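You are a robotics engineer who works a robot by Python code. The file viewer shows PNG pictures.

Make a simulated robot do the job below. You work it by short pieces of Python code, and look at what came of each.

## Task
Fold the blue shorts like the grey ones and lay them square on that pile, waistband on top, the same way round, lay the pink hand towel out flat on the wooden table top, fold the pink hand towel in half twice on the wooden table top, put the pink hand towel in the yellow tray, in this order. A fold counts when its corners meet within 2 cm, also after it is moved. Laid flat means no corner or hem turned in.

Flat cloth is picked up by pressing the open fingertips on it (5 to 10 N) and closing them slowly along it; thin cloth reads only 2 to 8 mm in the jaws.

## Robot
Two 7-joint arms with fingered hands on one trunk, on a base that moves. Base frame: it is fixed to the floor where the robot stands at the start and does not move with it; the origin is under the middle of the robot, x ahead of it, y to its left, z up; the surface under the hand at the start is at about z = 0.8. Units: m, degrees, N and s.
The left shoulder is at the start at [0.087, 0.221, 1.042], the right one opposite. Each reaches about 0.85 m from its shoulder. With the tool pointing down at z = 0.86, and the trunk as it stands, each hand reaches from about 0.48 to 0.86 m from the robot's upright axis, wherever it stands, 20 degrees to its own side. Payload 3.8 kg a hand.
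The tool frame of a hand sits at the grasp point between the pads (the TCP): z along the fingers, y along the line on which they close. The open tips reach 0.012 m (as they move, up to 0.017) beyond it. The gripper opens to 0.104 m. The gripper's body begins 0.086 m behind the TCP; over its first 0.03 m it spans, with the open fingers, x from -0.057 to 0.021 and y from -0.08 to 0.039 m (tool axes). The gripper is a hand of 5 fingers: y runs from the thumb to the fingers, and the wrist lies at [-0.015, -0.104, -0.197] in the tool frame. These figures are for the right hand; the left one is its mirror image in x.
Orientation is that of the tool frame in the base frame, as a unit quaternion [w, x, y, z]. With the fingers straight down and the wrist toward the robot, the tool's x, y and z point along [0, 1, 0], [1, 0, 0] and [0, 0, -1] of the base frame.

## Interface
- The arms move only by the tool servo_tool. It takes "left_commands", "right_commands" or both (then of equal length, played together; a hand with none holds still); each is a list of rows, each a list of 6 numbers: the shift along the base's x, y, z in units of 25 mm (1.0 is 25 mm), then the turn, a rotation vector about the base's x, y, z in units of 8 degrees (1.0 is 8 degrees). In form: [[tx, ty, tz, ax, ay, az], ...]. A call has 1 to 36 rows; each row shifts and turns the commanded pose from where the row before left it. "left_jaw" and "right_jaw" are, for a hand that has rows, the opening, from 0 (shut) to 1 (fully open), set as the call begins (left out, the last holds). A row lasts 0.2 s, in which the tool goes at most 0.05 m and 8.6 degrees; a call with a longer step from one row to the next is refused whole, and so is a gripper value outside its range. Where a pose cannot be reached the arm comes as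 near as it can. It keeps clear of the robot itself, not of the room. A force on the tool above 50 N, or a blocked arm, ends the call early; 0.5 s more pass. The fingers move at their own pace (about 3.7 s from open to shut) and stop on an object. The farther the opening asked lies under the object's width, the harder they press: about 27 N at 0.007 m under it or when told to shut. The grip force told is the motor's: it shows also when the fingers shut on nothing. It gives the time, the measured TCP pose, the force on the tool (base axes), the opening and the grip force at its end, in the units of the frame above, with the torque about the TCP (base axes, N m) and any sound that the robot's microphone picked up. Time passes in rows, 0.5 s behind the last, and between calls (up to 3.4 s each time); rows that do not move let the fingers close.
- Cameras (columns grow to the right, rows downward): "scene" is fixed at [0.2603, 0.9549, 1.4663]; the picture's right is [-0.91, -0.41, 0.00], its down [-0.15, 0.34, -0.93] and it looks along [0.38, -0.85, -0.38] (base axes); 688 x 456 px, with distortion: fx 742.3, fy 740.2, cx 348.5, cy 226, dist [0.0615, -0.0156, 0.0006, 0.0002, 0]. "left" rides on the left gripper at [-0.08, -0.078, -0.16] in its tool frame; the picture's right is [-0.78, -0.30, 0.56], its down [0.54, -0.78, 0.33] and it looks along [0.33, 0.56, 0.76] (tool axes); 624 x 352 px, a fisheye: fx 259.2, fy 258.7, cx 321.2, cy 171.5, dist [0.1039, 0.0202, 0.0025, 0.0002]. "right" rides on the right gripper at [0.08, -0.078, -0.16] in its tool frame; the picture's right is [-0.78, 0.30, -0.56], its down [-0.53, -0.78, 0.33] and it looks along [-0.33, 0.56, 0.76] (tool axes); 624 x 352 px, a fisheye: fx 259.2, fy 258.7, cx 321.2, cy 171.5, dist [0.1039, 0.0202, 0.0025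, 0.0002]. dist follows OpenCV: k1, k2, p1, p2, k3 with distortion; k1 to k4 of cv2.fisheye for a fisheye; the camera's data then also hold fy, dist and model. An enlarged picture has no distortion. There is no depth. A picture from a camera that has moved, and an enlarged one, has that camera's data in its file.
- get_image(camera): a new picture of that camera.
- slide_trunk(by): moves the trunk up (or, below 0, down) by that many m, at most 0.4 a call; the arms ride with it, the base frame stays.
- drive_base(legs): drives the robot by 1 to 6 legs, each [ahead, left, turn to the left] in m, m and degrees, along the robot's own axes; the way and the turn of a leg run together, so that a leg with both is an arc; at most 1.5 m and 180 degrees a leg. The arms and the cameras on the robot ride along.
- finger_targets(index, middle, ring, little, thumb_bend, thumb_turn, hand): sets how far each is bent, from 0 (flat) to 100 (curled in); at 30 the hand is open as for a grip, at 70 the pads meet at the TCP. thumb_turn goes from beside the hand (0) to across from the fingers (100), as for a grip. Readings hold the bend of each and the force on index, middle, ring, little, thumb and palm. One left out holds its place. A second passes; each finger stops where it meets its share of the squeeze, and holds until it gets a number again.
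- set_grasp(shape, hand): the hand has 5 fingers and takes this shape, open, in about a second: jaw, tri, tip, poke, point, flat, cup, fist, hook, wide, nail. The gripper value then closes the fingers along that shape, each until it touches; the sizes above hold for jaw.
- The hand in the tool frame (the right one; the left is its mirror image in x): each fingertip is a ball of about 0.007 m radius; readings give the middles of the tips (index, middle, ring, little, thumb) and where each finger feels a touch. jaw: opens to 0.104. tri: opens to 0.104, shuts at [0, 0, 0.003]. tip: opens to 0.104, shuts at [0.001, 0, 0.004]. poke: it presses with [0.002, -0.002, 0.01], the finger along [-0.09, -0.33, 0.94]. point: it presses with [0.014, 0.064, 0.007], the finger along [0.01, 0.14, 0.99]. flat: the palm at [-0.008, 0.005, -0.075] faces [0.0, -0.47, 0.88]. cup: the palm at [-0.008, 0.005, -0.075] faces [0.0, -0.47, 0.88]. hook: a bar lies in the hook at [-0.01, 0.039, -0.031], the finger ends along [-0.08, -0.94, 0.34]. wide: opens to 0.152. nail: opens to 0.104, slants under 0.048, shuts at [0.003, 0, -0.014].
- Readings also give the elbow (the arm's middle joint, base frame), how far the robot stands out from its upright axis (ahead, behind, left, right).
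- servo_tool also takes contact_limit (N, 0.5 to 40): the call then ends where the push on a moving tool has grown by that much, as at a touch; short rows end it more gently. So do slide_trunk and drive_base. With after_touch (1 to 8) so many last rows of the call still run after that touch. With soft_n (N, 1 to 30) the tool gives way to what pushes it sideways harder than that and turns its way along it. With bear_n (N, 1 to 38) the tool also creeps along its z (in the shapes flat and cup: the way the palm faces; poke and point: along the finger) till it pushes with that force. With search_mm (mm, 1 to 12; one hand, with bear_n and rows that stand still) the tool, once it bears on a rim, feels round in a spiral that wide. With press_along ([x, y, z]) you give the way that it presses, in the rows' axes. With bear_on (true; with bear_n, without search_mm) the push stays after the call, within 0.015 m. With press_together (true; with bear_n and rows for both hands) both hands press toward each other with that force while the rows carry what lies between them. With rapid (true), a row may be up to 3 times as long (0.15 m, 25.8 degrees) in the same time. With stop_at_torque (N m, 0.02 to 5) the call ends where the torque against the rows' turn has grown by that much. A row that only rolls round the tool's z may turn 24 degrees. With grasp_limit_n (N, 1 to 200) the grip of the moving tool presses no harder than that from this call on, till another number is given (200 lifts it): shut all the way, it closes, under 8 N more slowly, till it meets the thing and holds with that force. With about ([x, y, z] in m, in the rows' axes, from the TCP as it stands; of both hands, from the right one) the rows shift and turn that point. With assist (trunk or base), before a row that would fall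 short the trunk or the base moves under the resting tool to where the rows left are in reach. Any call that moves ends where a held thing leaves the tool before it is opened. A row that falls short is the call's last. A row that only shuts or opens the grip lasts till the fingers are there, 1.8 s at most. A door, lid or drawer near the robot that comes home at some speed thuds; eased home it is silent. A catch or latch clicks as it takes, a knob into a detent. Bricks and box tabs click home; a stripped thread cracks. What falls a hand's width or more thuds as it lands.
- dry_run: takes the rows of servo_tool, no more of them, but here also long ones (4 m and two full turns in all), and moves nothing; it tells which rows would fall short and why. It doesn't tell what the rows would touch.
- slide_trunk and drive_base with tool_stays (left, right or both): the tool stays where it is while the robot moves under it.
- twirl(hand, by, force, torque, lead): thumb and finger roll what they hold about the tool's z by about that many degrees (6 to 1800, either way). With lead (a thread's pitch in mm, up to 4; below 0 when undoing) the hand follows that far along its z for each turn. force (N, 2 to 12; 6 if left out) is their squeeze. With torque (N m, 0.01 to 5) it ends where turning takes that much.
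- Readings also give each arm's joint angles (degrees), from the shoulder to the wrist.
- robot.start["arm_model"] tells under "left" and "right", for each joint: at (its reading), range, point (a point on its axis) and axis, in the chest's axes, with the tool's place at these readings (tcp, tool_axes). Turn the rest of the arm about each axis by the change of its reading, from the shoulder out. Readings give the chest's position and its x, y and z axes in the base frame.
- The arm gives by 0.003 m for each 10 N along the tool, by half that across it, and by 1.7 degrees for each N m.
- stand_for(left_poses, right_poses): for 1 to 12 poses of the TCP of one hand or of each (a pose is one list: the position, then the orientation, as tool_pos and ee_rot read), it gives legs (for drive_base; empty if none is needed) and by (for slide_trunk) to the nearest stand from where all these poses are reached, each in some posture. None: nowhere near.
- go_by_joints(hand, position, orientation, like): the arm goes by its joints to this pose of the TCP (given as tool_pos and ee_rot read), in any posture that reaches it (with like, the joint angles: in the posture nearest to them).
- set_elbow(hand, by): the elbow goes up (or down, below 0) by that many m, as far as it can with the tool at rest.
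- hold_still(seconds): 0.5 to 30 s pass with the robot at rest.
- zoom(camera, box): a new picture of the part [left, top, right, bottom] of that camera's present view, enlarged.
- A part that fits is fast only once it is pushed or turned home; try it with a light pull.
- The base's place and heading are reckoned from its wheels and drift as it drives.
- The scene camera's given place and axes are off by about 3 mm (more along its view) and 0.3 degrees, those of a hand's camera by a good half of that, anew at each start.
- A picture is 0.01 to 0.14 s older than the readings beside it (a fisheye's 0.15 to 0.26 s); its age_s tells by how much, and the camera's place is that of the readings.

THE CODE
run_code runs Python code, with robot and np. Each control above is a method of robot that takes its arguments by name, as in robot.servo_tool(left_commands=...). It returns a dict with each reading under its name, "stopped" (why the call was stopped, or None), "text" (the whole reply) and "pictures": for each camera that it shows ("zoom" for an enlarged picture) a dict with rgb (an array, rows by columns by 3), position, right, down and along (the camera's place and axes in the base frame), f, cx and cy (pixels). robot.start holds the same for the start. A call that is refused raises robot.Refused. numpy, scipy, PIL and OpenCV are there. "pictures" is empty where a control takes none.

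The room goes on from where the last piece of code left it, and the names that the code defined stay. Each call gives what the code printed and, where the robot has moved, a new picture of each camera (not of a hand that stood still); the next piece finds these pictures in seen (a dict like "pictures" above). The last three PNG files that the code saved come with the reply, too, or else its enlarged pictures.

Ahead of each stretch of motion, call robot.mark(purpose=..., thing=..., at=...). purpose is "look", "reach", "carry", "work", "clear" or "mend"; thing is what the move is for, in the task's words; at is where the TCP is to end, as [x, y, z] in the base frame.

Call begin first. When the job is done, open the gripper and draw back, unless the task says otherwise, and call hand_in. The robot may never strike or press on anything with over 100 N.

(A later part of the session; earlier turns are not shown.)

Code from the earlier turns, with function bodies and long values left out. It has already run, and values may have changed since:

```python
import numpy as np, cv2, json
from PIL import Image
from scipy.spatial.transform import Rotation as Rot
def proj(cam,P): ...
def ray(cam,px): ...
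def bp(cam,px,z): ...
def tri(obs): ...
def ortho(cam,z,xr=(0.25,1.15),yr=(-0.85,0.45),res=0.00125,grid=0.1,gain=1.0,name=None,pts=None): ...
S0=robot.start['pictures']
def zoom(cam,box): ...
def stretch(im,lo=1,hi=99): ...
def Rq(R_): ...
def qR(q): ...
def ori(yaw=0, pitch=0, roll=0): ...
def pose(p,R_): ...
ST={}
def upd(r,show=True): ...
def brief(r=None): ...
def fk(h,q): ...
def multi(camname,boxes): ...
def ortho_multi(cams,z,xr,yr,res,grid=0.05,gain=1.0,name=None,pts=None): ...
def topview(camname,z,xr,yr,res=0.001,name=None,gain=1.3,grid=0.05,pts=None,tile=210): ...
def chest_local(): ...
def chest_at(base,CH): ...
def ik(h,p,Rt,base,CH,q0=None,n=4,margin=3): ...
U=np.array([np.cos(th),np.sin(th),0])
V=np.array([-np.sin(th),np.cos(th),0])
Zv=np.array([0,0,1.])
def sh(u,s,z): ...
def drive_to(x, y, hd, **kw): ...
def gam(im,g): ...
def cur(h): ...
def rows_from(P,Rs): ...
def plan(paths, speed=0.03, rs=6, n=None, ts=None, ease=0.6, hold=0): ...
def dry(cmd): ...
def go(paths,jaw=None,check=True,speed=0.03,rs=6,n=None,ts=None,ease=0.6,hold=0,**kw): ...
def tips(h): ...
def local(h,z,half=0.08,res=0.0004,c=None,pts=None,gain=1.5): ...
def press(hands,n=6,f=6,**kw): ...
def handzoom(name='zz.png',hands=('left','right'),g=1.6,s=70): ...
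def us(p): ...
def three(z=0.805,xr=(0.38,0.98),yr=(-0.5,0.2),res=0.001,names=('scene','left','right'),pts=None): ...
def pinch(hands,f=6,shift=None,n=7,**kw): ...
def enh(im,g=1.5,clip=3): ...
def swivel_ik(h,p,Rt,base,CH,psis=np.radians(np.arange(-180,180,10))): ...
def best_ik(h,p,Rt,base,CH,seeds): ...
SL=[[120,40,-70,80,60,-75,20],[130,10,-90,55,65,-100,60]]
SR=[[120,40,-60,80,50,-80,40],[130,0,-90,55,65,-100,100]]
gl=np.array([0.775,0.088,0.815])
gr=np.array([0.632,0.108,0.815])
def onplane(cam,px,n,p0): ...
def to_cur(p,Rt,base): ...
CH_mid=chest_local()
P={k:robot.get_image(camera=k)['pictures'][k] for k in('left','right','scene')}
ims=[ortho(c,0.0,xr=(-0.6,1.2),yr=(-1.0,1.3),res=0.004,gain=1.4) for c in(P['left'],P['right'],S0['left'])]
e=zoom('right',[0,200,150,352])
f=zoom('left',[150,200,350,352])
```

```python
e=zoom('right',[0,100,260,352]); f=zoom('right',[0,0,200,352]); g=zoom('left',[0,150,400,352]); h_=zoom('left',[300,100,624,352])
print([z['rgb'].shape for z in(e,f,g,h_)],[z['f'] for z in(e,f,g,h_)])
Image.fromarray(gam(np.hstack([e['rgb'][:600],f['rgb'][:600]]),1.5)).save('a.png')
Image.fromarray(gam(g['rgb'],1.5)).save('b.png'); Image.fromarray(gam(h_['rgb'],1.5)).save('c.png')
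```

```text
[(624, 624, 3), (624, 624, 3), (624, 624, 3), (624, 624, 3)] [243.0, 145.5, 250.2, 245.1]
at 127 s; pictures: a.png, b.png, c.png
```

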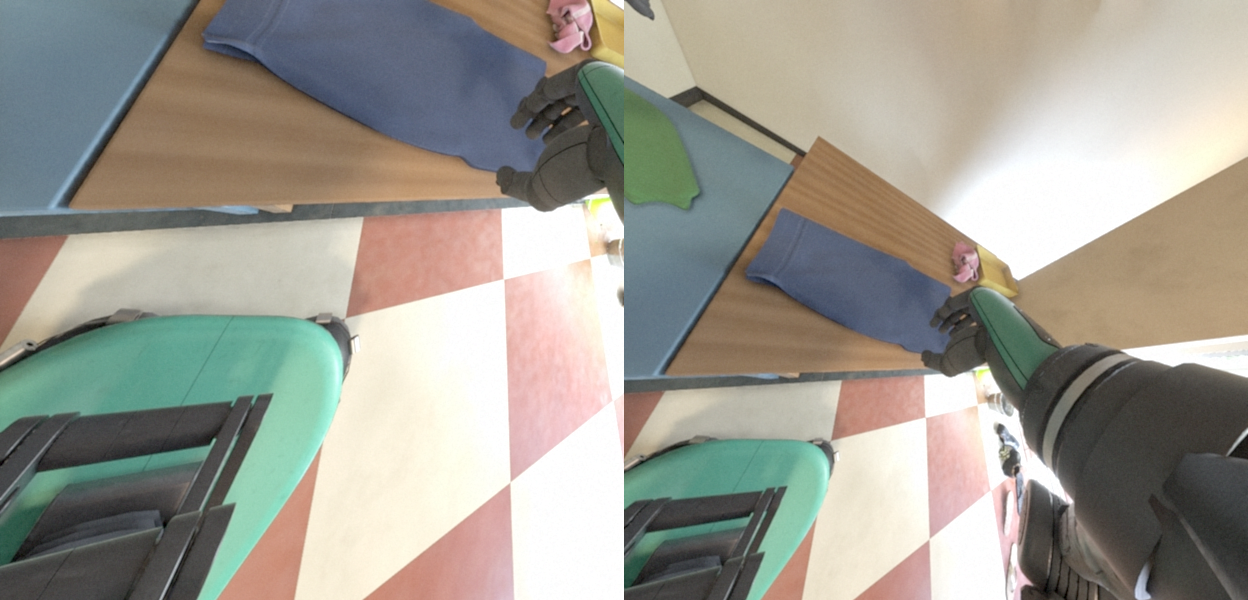

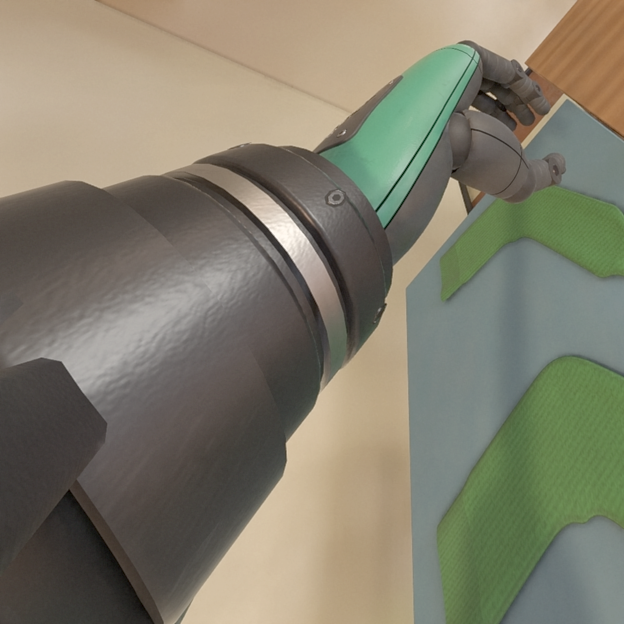

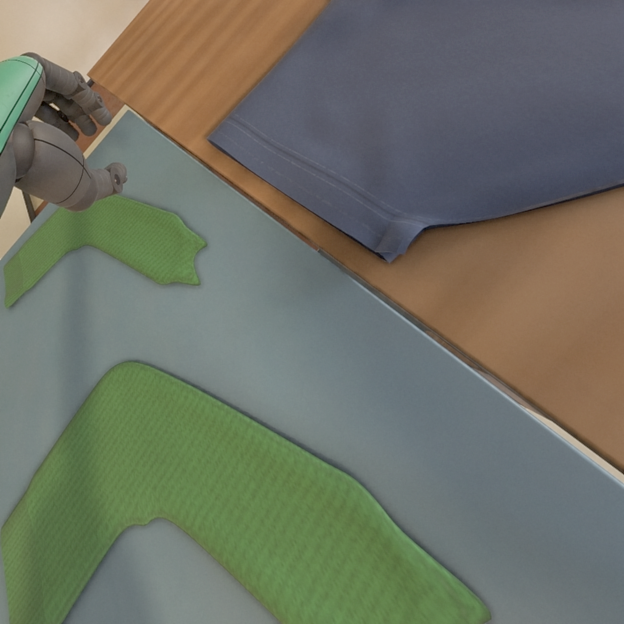

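```python
def handcam(h,p,Rt):
    p0=np.array(robot.start[h+'_tool_pos']); R0_=qR(robot.start[h+'_ee_rot']); c=dict(S0[h]); M=Rt@R0_.T
    c['position']=np.array(p)+M@(S0[h]['position']-p0)
    for k in('right','down','along'): c[k]=M@S0[h][k]
    return c
print('room corner',bp(S0['left'],(250,104),0.0).round(2))
c=handcam('left',[0.8066,-0.1275,0.8537],ori(62,0,-10))
wall=bp(S0['left'],(250,104),0.0)
for px in((55,157),(100,190),(10,200),(25,235)):
    print(px,onplane(c,px,V,wall).round(2),[bp(c,px,z).round(2) for z in(0.3,0.5)])
b=ST['robot x, y, heading']
for base in(tuple(b),(0.10,0.23,-21),(0.15,0.22,-21),(0.18,0.21,-21),(0.15,0.24,-10),(0.12,0.22,-28)):
  for yl,yr,pt in((-97,-50,25),(-80,-45,25),(-80,-40,20)):
    a=best_ik('left',gl,ori(yl,25),base,CH_mid,SL); b_=best_ik('right',gr,ori(yr,pt),base,CH_mid,SR)
    L_=pose(*to_cur(gl,ori(yl,25),base)); R_=pose(*to_cur(gr,ori(yr,pt),base)); s=robot.stand_for(left_poses=[L_],right_poses=[R_])
    print(base,yl,yr,s['legs'],s['by'],'| L',round(a[0],3),a[1].round(),'R',round(b_[0],3),b_[1].round(),b_[2].round(2))
```

```text
room corner [2.54 0.89 0.  ]
(55, 157) [0.17 1.19 0.82] [array([-1.4 ,  4.64,  0.3 ]), array([-0.79,  3.3 ,  0.5 ])]
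(100, 190) [0.11 1.2  0.54] [array([-0.23,  1.88,  0.3 ]), array([0.05, 1.3 , 0.5 ])]
(10, 200) [-0.16  1.23  0.89] [array([-4.55,  7.77,  0.3 ]), array([-3.07,  5.57,  0.5 ])]
(25, 235) [-0.36  1.25  0.75] [array([-2.23,  3.62,  0.3 ]), array([-1.39,  2.56,  0.5 ])]
(0.0483, 0.2471, -21.0) -97 -50 [[0.075, 0.0, 0.0]] -0.1 | L 0.005 [ 97.  12. -91.  11. 154. -73. -92.] R 0.0 [  91.   -4.  -90.   79.   16. -109.  103.] [ 0.33 -0.04  0.97]
(0.0483, 0.2471, -21.0) -80 -45 [[0.075, 0.0, 0.0]] -0.1 | L 0.0 [ 86.  32. -69.  54. 121. -47. -62.] R 0.0 [  92.   -1.  -92.   84.   17. -106.  102.] [ 0.33 -0.06  0.97]
(0.0483, 0.2471, -21.0) -80 -40 [[0.075, 0.0, 0.0]] -0.1 | L 0.0 [ 86.  32. -69.  54. 121. -47. -62.] R 0.0 [  91.    3.  -88.   87.   19. -101.   97.] [ 0.32 -0.08  0.97]
(0.1, 0.23, -21) -97 -50 [[0.075, 0.0, 0.0]] 0.0 | L 0.0 [ 85.  34. -67.  56. 128. -62. -74.] R 0.0 [ 106.   -5. -105.   91.   39. -111.  121.] [ 0.39 -0.06  1.03]
(0.1, 0.23, -21) -80 -45 [] -0.1 | L 0.0 [ 83.  44. -70.  76. 117. -40. -51.] R 0.0 [ 100.   -1. -101.   95.   29. -111.  114.] [ 0.39 -0.08  1.01]
(0.1, 0.23, -21) -80 -40 [] -0.1 | L 0.0 [ 83.  44. -70.  76. 117. -40. -51.] R 0.0 [  97.    4.  -95.   98.   28. -107.  108.] [ 0.38 -0.1   1.  ]
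(0.15, 0.22, -21) -97 -50 [] -0.1 | L 0.0 [ 80.  44. -66.  76. 125. -55. -66.] R 0.0 [ 116.   -7. -112.  100.   53. -111.  135.] [ 0.44 -0.06  1.08]
(0.15, 0.22, -21) -80 -45 [] 0.0 | L 0.0 [ 78.  52. -69.  92. 109. -35. -41.] R 0.0 [ 113.   -3. -110.  104.   46. -111.  130.] [ 0.44 -0.08  1.07]
(0.15, 0.22, -21) -80 -40 [] 0.0 | L 0.0 [ 78.  52. -69.  92. 109. -35. -41.] R 0.0 [ 104.    4. -101.  108.   36. -111.  119.] [ 0.43 -0.11  1.03]
(0.18, 0.21, -21) -97 -50 [] 0.0 | L 0.0 [ 80.  50. -69.  86. 127. -50. -64.] R 0.0 [ 120.  -10. -114.  105.   60. -111.  141.] [ 0.47 -0.06  1.1 ]
(0.18, 0.21, -21) -80 -45 [] 0.0 | L 0.0 [ 77.  57. -69. 100. 106. -32. -36.] R 0.0 [ 118.   -7. -112.  109.   54. -111.  138.] [ 0.47 -0.07  1.09]
(0.18, 0.21, -21) -80 -40 [] 0.0 | L 0.0 [ 77.  57. -69. 100. 106. -32. -36.] R 0.0 [ 111.    1. -106.  112.   45. -111.  128.] [ 0.46 -0.11  1.06]
(0.15, 0.24, -10) -97 -50 [[0.075, 0.0, 0.0]] 0.0 | L 0.0 [ 87.  20. -71.  57. 125. -59. -71.] R 0.0 [ 122.    7. -118.  113.   59. -111.  143.] [ 0.48 -0.05  1.11]
(0.15, 0.24, -10) -80 -45 [] -0.1 | L 0.0 [ 85.  29. -74.  77. 110. -38. -45.] R 0.0 [ 120.   11. -117.  116.   52. -111.  139.] [ 0.48 -0.07  1.1 ]
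(0.15, 0.24, -10) -80 -40 [] -0.1 | L 0.0 [ 85.  29. -74.  77. 110. -38. -45.] R 0.0 [ 112.   19. -108.  120.   43. -111.  128.] [ 0.47 -0.11  1.06]
(0.12, 0.22, -28) -97 -50 [] -0.1 | L 0.0 [ 80.  53. -66.  74. 131. -55. -70.] R 0.0 [ 104.  -13. -104.   87.   37. -111.  119.] [ 0.38 -0.06  1.03]
(0.12, 0.22, -28) -80 -45 [] 0.0 | L 0.0 [ 77.  61. -68.  90. 118. -35. -48.] R 0.0 [ 102.  -10. -102.   91.   31. -109.  115.] [ 0.38 -0.08  1.02]
(0.12, 0.22, -28) -80 -40 [] 0.0 | L 0.0 [ 77.  61. -68.  90. 118. -35. -48.] R 0.0 [ 102.   -6. -100.   95.   33. -104.  111.] [ 0.38 -0.1   1.02]
at 127 s; pictures: scene
```

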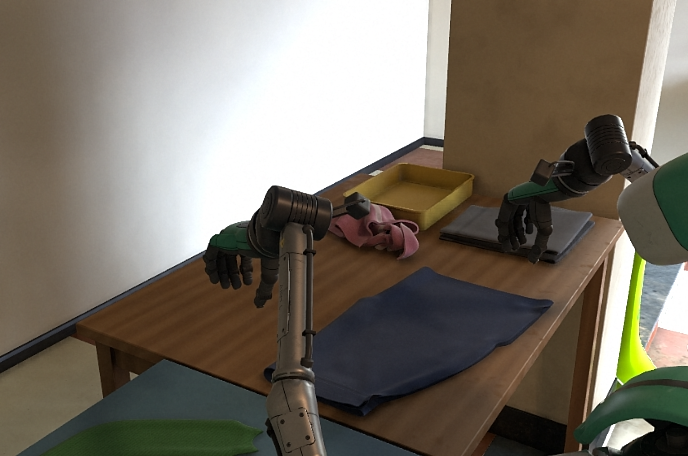

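```python
for yl,yr,pt in((-92,-52,25),(-88,-48,22),(-85,-42,20)):
    hl=gl+[0.005,0.035,0.05]; hr=gr+[-0.01,0.035,0.05]
    paths=dict(left=[(hl,ori(yl,25)),(gl,ori(yl,25))],right=[(hr,ori(yr,pt)),(gr,ori(yr,pt))])
    cmd=plan(paths); d=dry(cmd)
```

```text
DRY every row is in reach
left fingertips at the last pose, as now bent (base frame): [[0.768, 0.066, 0.821], [0.785, 0.066, 0.821], [0.801, 0.066, 0.825], [0.817, 0.069, 0.837], [0.775, 0.109, 0.802]]
right fingertips at the last pose, as now bent (base frame): [[0.651, 0.094, 0.821], [0.637, 0.083, 0.821], [0.623, 0.075, 0.824], [0.609, 0.068, 0.836], [0.619, 0.124, 0.802]]
DRY every row is in reach
left fingertips at the last pose, as now bent (base frame): [[0.769, 0.066, 0.821], [0.786, 0.067, 0.821], [0.802, 0.068, 0.825], [0.818, 0.072, 0.837], [0.774, 0.109, 0.802]]
right fingertips at the last pose, as now bent (base frame): [[0.652, 0.095, 0.82], [0.639, 0.084, 0.82], [0.626, 0.074, 0.823], [0.612, 0.065, 0.835], [0.618, 0.124, 0.803]]
DRY every row is in reach
left fingertips at the last pose, as now bent (base frame): [[0.771, 0.065, 0.821], [0.787, 0.068, 0.821], [0.803, 0.069, 0.825], [0.819, 0.075, 0.837], [0.773, 0.109, 0.802]]
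right fingertips at the last pose, as now bent (base frame): [[0.653, 0.097, 0.819], [0.642, 0.084, 0.819], [0.63, 0.073, 0.823], [0.618, 0.063, 0.834], [0.616, 0.122, 0.804]]
at 127 s; pictures: scene
```

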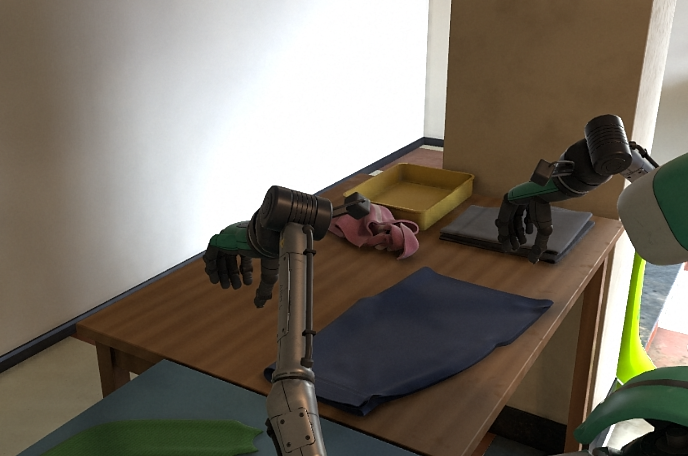

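```python
def tcp_for_thumb(t,Rt,w=0.036): return np.array(t)-Rt@np.array([0,-(w/2+0.008),0.0035])
RL=ori(-92,25); RR=ori(-52,25)
hl=tcp_for_thumb([0.779,0.128,0.835],RL); hr=tcp_for_thumb([0.628,0.148,0.835],RR)
paths=dict(left=[(hl+[0,0.01,0.05],ori(-80,22)),(hl,RL)],right=[(hr+[-0.02,-0.03,0.06],ori(-48,22)),(hr,RR)])
cmd=plan(paths); d=dry(cmd)
if 'every row is in reach' in d['text']:
    robot.mark(purpose='reach',thing='blue shorts',at=hr.tolist())
    r=go(paths,jaw=dict(left=0.36,right=0.36))
    i1,c1=local('left',0.806,res=0.0003); i2,c2=local('right',0.81,res=0.0003)
    Image.fromarray(np.hstack([i1,i2])).save('loc.png')
    handzoom(s=80)
    zs=zoom('scene',[240,320,420,440]); Image.fromarray(gam(zs['rgb'],1.5)).save('zs.png')
```

```text
DRY every row is in reach
left fingertips at the last pose, as now bent (base frame): [[0.771, 0.084, 0.855], [0.788, 0.084, 0.855], [0.804, 0.084, 0.859], [0.82, 0.087, 0.871], [0.779, 0.127, 0.836]]
right fingertips at the last pose, as now bent (base frame): [[0.66, 0.116, 0.855], [0.647, 0.106, 0.855], [0.633, 0.097, 0.858], [0.619, 0.09, 0.87], [0.629, 0.146, 0.836]]
extra {"left joints allow a turn about the tool's z of": [0.0, -130.0], "right joints allow a turn about the tool's z of": [30.0, -180.0], 'stops so far': 2}
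left [0.7776 0.1069 0.8488] F [-0.1, -0.2, 0.1] w 0.0369 g 0.0 q [84.4, 19.2, -34.8, 36.3, 97.5, -74.6, -72.2] ff [0.0, 0.0, 0.1, 0.0, 0.0, 0.1]
right [0.6419 0.1307 0.8488] F [-0.7, 0.2, -0.2] w 0.036 g 0.1 q [103.0, -10.6, -97.0, 72.7, 31.9, -107.7, 108.4] ff [0.1, 0.0, 0.0, 0.0, 0.0, 0.0]
base [0.0482, 0.2471, -21.0] t 130.2
left err [-0.0006  0.001  -0.0004] elbow [0.4912, 0.3999, 0.9619]
right err [ 0.0003  0.0001 -0.0004] elbow [0.3441, -0.0141, 1.024]
at 130 s; pictures: scene, right, left, loc.png, zz.png, zs.png
```

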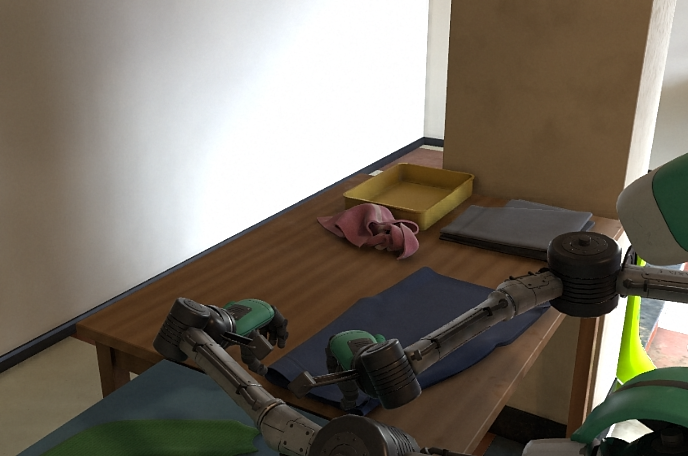

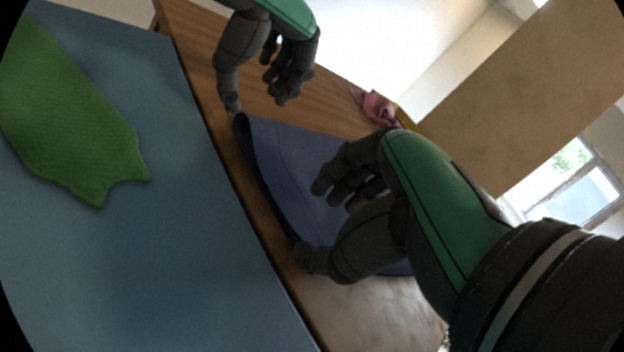

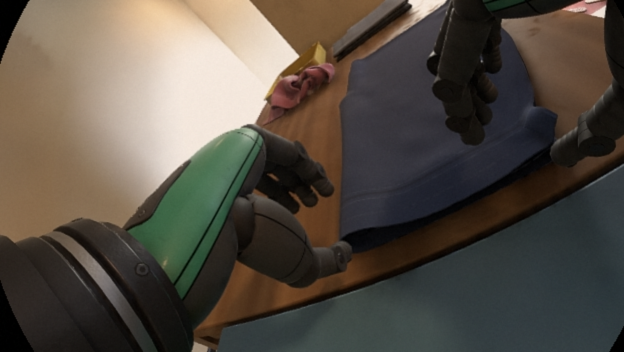

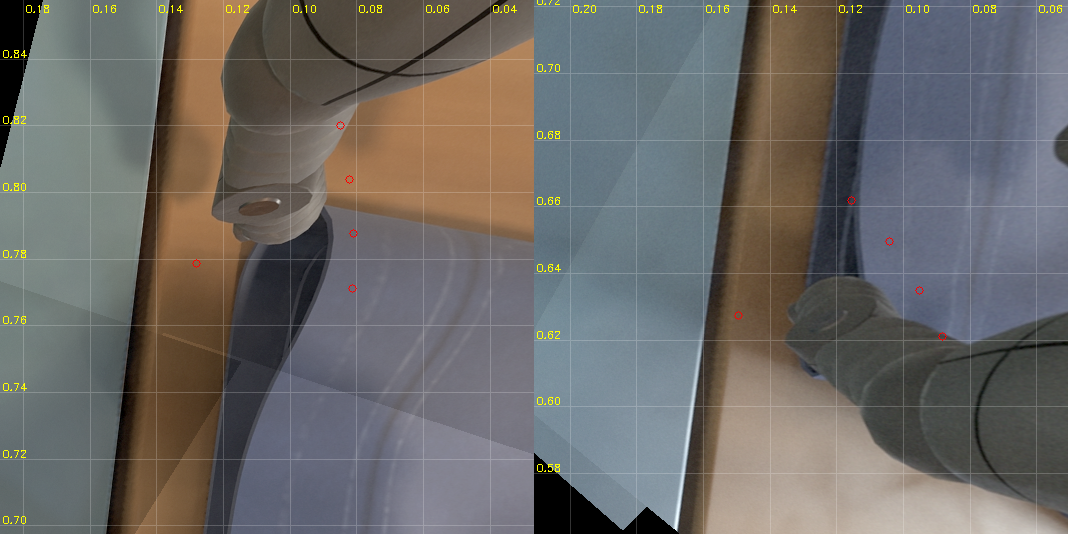

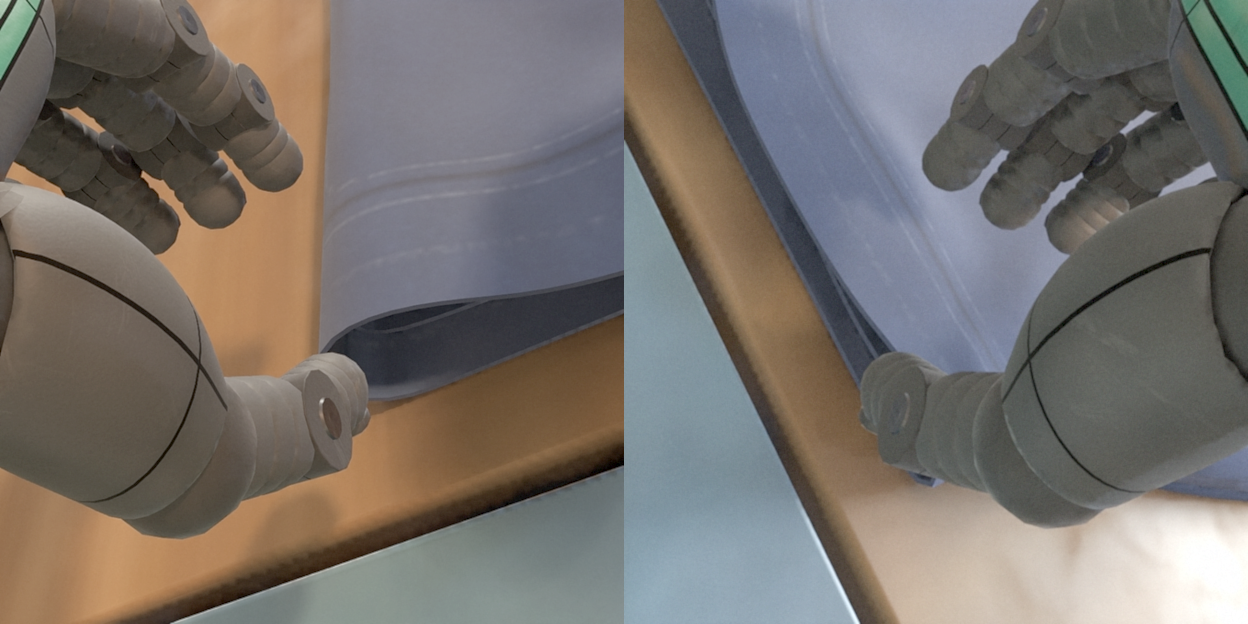

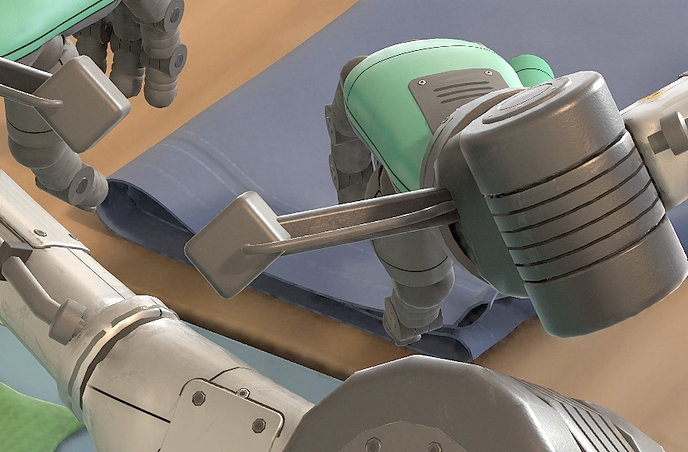

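```python
a=zoom('left',[510,105,590,185]); b=zoom('right',[205,85,285,165]); c=zoom('right',[270,210,350,290]); d=zoom('left',[320,205,400,285])
Image.fromarray(np.hstack([enh(a['rgb'],1.9,2),enh(c['rgb'],1.9,2)])).save('a.png')
Image.fromarray(np.hstack([enh(d['rgb'],1.9,2),enh(b['rgb'],1.9,2)])).save('b.png')
g=zoom('scene',[335,385,395,425]); Image.fromarray(enh(g['rgb'],1.7,2)).save('c.png')
print(tips('left')[4],tips('right')[4])
for z_,h in((a,'right'),(c,'right'),(g,'right'),(d,'left'),(b,'left')): print(proj(z_,tips(h)[4]).round())
```

```text
[0.77879204 0.12822944 0.83543983] [0.62745665 0.14957189 0.83467833]
[342. 319.]
[261. 324.]
[ 81. 196.]
[148. 337.]
[171. 185.]
at 130 s; pictures: a.png, b.png, c.png
```

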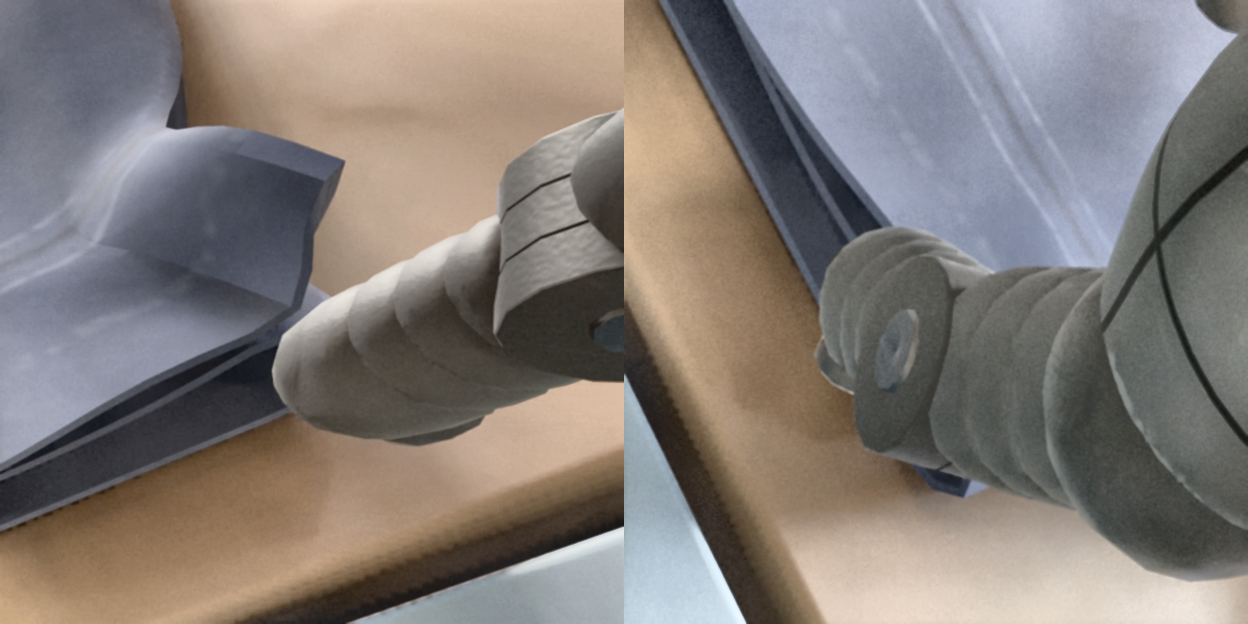

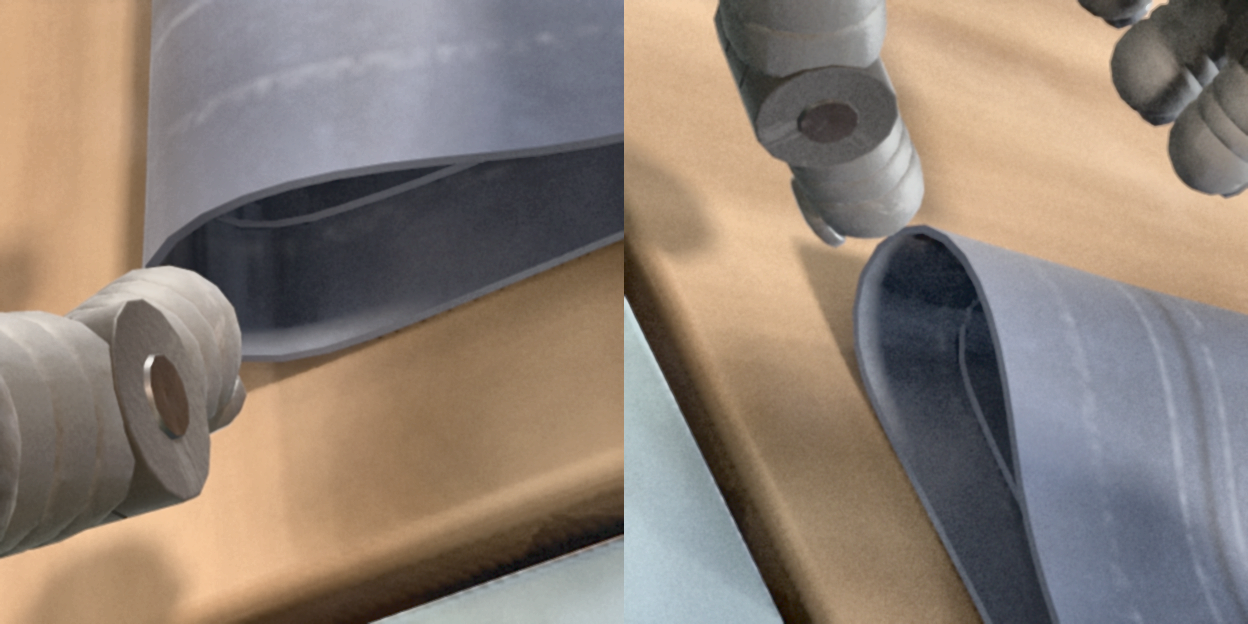

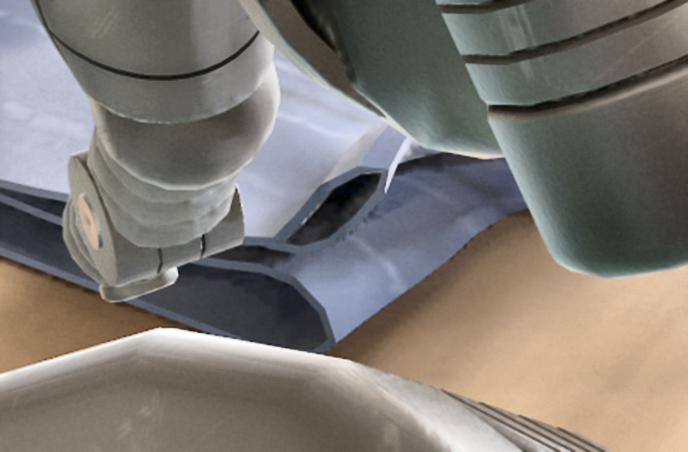

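```python
print('B corner',[bp(c,(341,495),z).round(4) for z in(0.803,0.807)])
print('layer1 edge R',[bp(c,px,0.803).round(4) for px in((196,300),(120,165),(36,0))])
print('layer1 edge by left cam',[bp(a,px,0.803).round(4) for px in((285,413),(140,470),(0,527))])
# height of layer 2's edge from the two cameras: meet the rays with the upright plane over the waistband's edge
p0=bp(c,(196,300),0.803)
for nm,cam,pxs in(('L2 left',a,((278,343),(215,375),(100,432),(0,475))),('L2 right',c,((222,235),(180,160),(150,100))),('L4 left',a,((293,307),(150,378))),('loop left',d,((260,360),(150,262),(215,212),(330,178),(480,158),(270,225))),('loop right',b,((235,330),(296,228),(340,262),(385,400),(338,350)))):
    print(nm,[onplane(cam,px,V,p0).round(4) for px in pxs])
print(tri([(d,(480,160)),(b,(395,500))]),tri([(d,(218,216)),(b,(354,300))]))
```

```text
B corner [array([0.6083, 0.1193, 0.803 ]), array([0.6086, 0.1236, 0.807 ])]
layer1 edge R [array([0.6358, 0.1214, 0.803 ]), array([0.6543, 0.1194, 0.803 ]), array([0.678 , 0.1155, 0.803 ])]
layer1 edge by left cam [array([0.6227, 0.1334, 0.803 ]), array([0.6381, 0.131 , 0.803 ]), array([0.6546, 0.1288, 0.803 ])]
L2 left [array([0.6153, 0.1239, 0.8034]), array([0.6224, 0.1231, 0.8025]), array([0.636 , 0.1214, 0.8012]), array([0.6485, 0.1198, 0.8012])]
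L2 right [array([0.6397, 0.1209, 0.8115]), array([0.6498, 0.1196, 0.8115]), array([0.6578, 0.1186, 0.812 ])]
L4 left [array([0.6131, 0.1242, 0.8085]), array([0.629 , 0.1222, 0.8071])]
loop left [array([0.788 , 0.1024, 0.7956]), array([0.7874, 0.1025, 0.8186]), array([0.7763, 0.1039, 0.8215]), array([0.7629, 0.1055, 0.8187]), array([0.7483, 0.1074, 0.8119]), array([0.7727, 0.1043, 0.816 ])]
loop right [array([0.7789, 0.1036, 0.8107]), array([0.7799, 0.1034, 0.83  ]), array([0.7694, 0.1047, 0.8336]), array([0.7484, 0.1074, 0.8281]), array([0.7605, 0.1059, 0.8254])]
(array([0.74838342, 0.09754748, 0.80716136]), [np.float64(0.004648546596187092), np.float64(0.004648546596186996)]) (array([0.77423575, 0.09887685, 0.8222834 ]), [np.float64(0.00545532476167067), np.float64(0.005455324761670578)])
at 130 s; pictures: none, as the robot has not moved
```

```python
def thumb_goal(h,t):
    p,Rt=cur(h); return p+(np.array(t)-tips(h)[4])
tl=thumb_goal('left',[0.777,0.124,0.8145]); tr=thumb_goal('right',[0.626,0.136,0.807])
r=go(dict(left=[(tl+[0,0,0.008],None),(tl,None)],right=[(tr+[0,0,0.012],None),(tr,None)]),n=8,contact_limit=1.8)
print(tips('left')[4],tips('right')[4])
def cross(name='a.png',half=0.035):
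    ims=[]
    for cam,h in(('left','right'),('right','right'),('left','left'),('right','left')):
        full=robot.get_image(camera=cam)['pictures'][cam]; t=tips(h)[4]; u=proj(full,t); s=max(30,half*260/np.linalg.norm(t-full['position'])*0.9)
        bx=[max(0,u[0]-s),max(0,u[1]-s),min(624,u[0]+s),min(352,u[1]+s)]
        z=zoom(cam,bx); ims.append(enh(z['rgb'],1.9,2))
    Image.fromarray(np.vstack([np.hstack(ims[:2]),np.hstack(ims[2:])])).resize((1100,1100)).save(name)
cross()
```

```text
STOPPED: stopped in row 8 (right hand): the force on the tool changed by as much as was asked; the commanded pose now lies on the row's line, as far along as the tool got
extra {"left joints allow a turn about the tool's z of": [0.0, -130.0], "right joints allow a turn about the tool's z of": [30.0, -180.0], 'stops so far': 2, 'stopped in row 8 (right hand)': "the force on the tool changed by as much as was asked; the commanded pose now lies on the row's line, as far along as the tool got"}
left [0.7761 0.102  0.8301] F [0.0, 0.2, 0.4] w 0.0369 g 0.1 q [83.2, 18.1, -34.6, 34.8, 97.2, -73.5, -74.2] ff [0.1, 0.1, 0.1, 0.0, 0.0, 0.1]
right [0.6403 0.1171 0.8248] F [-0.7, 0.1, -0.1] w 0.0363 g 0.1 q [98.1, -8.0, -95.9, 74.2, 26.5, -107.4, 107.8] ff [0.0, 0.0, 0.0, 0.1, 0.2, 0.1]
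base [0.0483, 0.2471, -21.0] t 132.5
left err [ 0.0003 -0.0007  0.0022] elbow [0.4881, 0.396, 0.9559]
right err [-0.0001 -0.      0.0037] elbow [0.3401, -0.0259, 1.0011]
[0.77729264 0.12335548 0.81678156] [0.62654684 0.13493992 0.81108621]
at 132 s; pictures: scene, right, left, a.png
```

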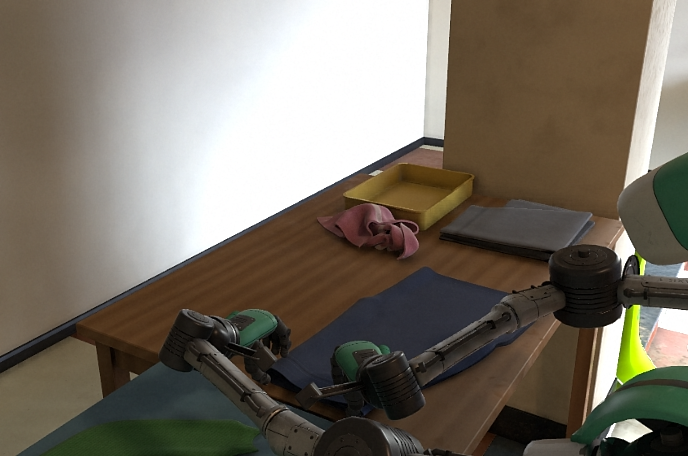

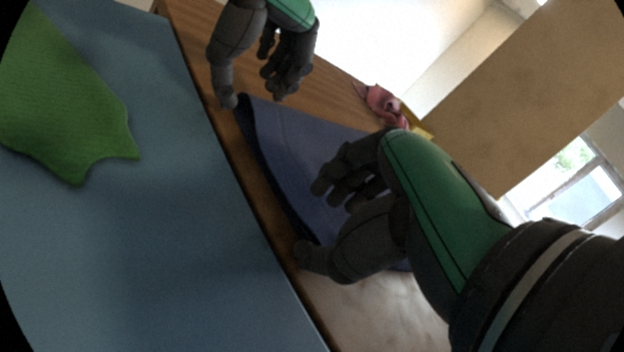

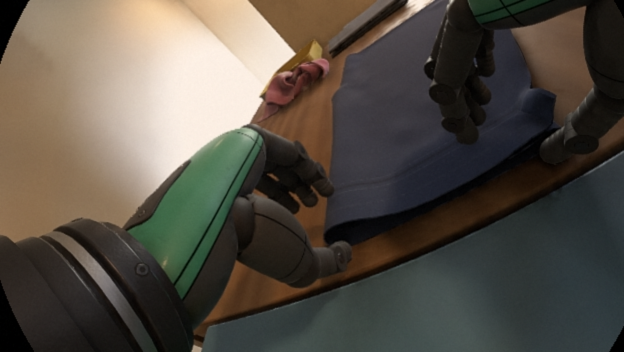

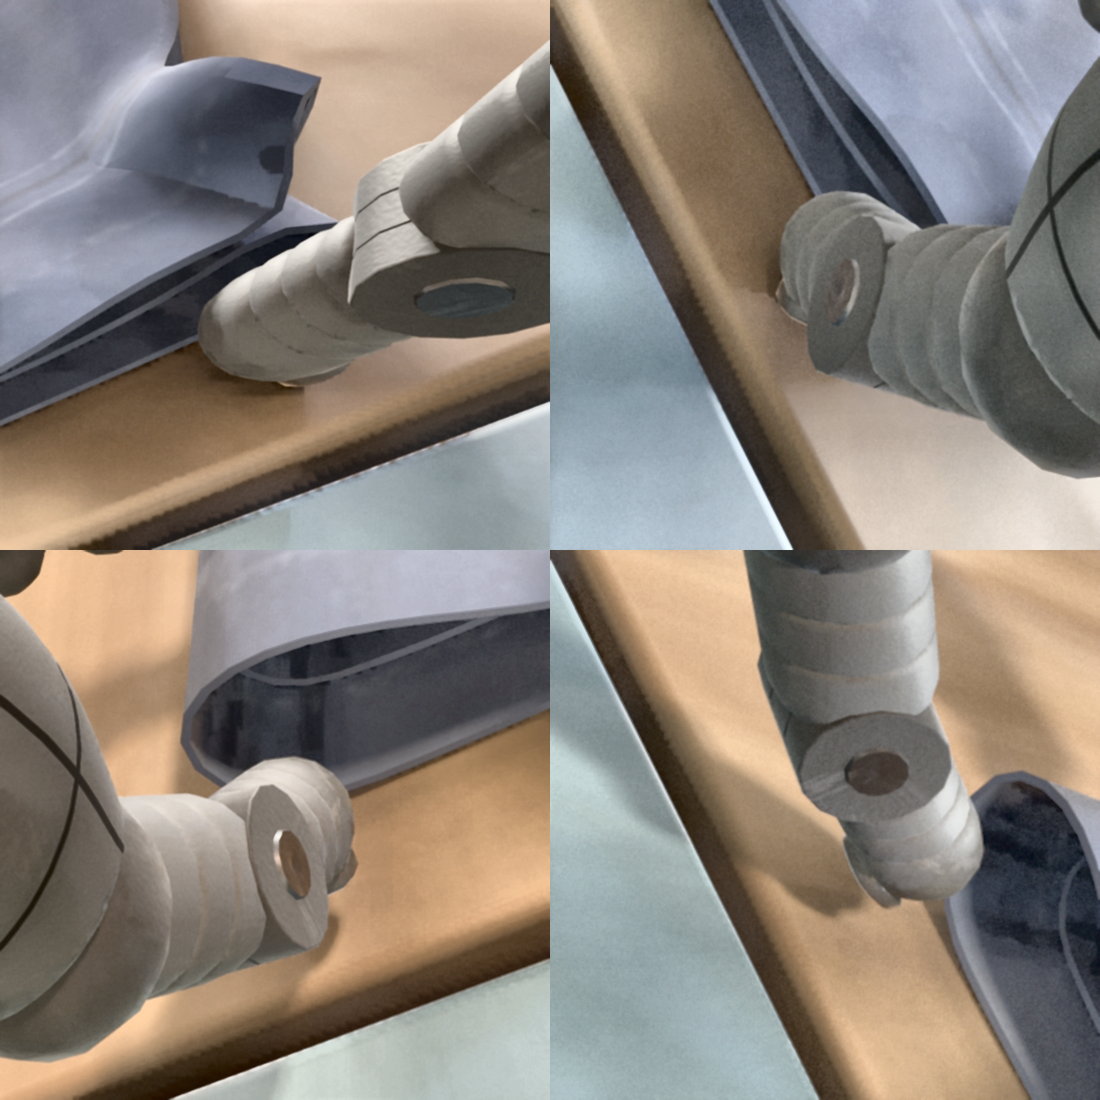

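```python
pl=cur('left')[0]-V*0.017-Zv*0.001; pr=cur('right')[0]-V*0.017-U*0.002
r=go(dict(left=[(pl,None)],right=[(pr,None)]),n=5,ease=0.3)
print(tips('left')[4],tips('right')[4]); cross()
```

```text
extra {'right_touch': [None, None, None, None, [0.0042, -0.0296, 0.0118]], "left joints allow a turn about the tool's z of": [0.0, -140.0], "right joints allow a turn about the tool's z of": [40.0, -190.0], 'stops so far': 2}
left [0.774  0.0854 0.8289] F [0.2, -0.2, 0.0] w 0.0369 g 0.0 q [84.2, 15.7, -34.8, 32.5, 96.5, -72.4, -74.4] ff [0.1, 0.0, 0.0, 0.1, 0.0, 0.0]
right [0.6361 0.1007 0.8246] F [-0.4, 1.4, 1.3] w 0.0372 g 0.0 q [98.1, -4.5, -95.8, 78.0, 26.1, -107.8, 107.9] ff [0.1, 0.0, 0.0, 0.1, 1.4, 0.1]
base [0.0483, 0.2471, -21.0] t 134.1
left err [ 0.      0.0003 -0.0002] elbow [0.4881, 0.3831, 0.9598]
right err [-0.0001  0.0002 -0.0002] elbow [0.337, -0.044, 1.0009]
[0.77519264 0.10675548 0.81558156] [0.62234684 0.11853992 0.81088621]
at 134 s; pictures: scene, right, left, a.png
```

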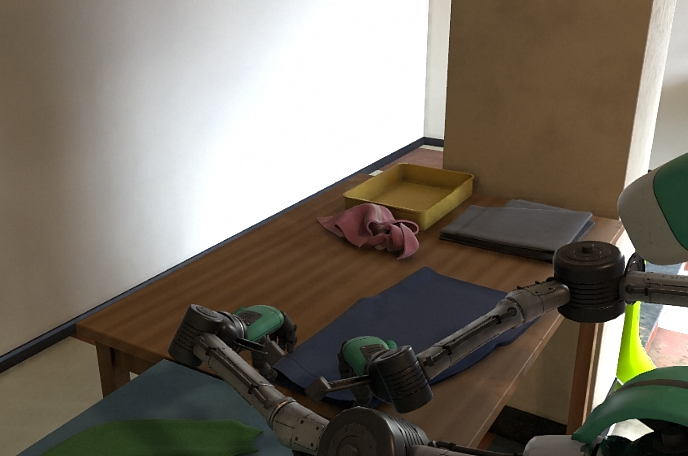

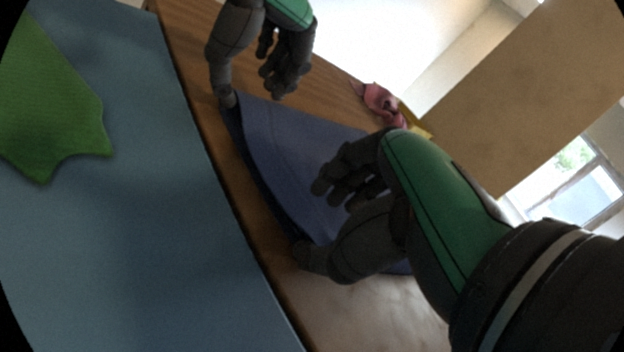

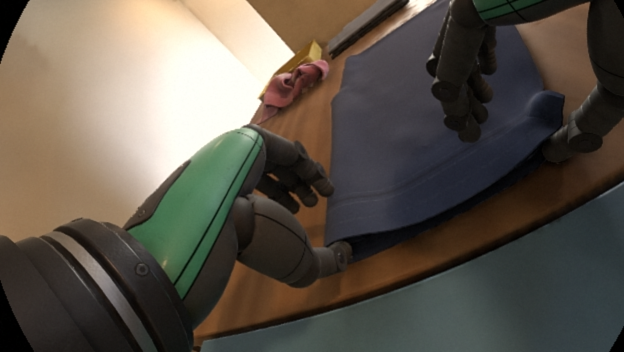

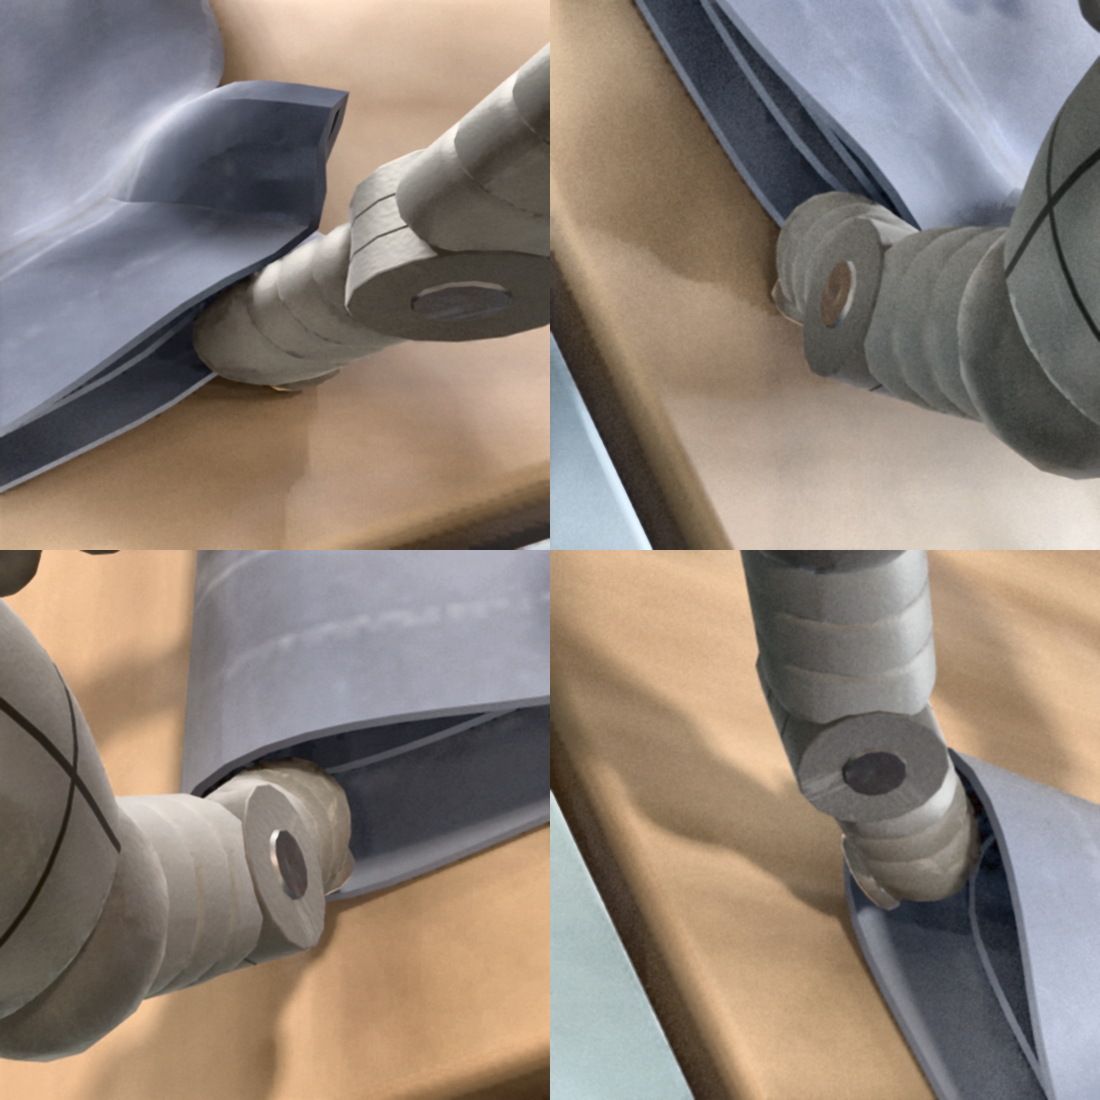

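```python
dR=cur('right')[1][:,1].copy(); dR[2]=0; dR/=np.linalg.norm(dR)
pl=cur('left')[0]-V*0.010-Zv*0.002; pr=cur('right')[0]-V*0.006+dR*0.007+Zv*0.001
r=go(dict(left=[(pl,None)],right=[(pr,None)]),n=4,ease=0.3)
print(tips('left')[4],tips('right')[4]); cross()
i1,c1=local('left',0.803,res=0.0003); i2,c2=local('right',0.803,res=0.0003)
Image.fromarray(np.hstack([i1,i2])).save('loc.png')
```

```text
extra {"left joints allow a turn about the tool's z of": [0.0, -130.0], "right joints allow a turn about the tool's z of": [40.0, -180.0], 'stops so far': 2}
left [0.7727 0.0751 0.827 ] F [0.1, -0.3, 0.1] w 0.0369 g 0.0 q [84.9, 14.2, -35.0, 30.7, 96.1, -71.8, -75.0] ff [0.0, 0.0, 0.0, 0.0, 0.0, 0.0]
right [0.6394 0.0887 0.8253] F [-0.9, 0.9, 0.1] w 0.0378 g 0.1 q [98.2, -2.8, -95.6, 78.6, 25.8, -106.9, 107.3] ff [0.0, 0.0, 0.0, 0.0, 0.2, 0.1]
base [0.0482, 0.2471, -21.0] t 135.2
left err [-0.0001 -0.0004  0.0001] elbow [0.4882, 0.375, 0.9629]
right err [-0.0003 -0.0005 -0.0003] elbow [0.3359, -0.0519, 1.001]
[0.77389264 0.09645548 0.81368156] [0.62491707 0.10730733 0.81076859]
at 135 s; pictures: scene, right, left, a.png, loc.png
```

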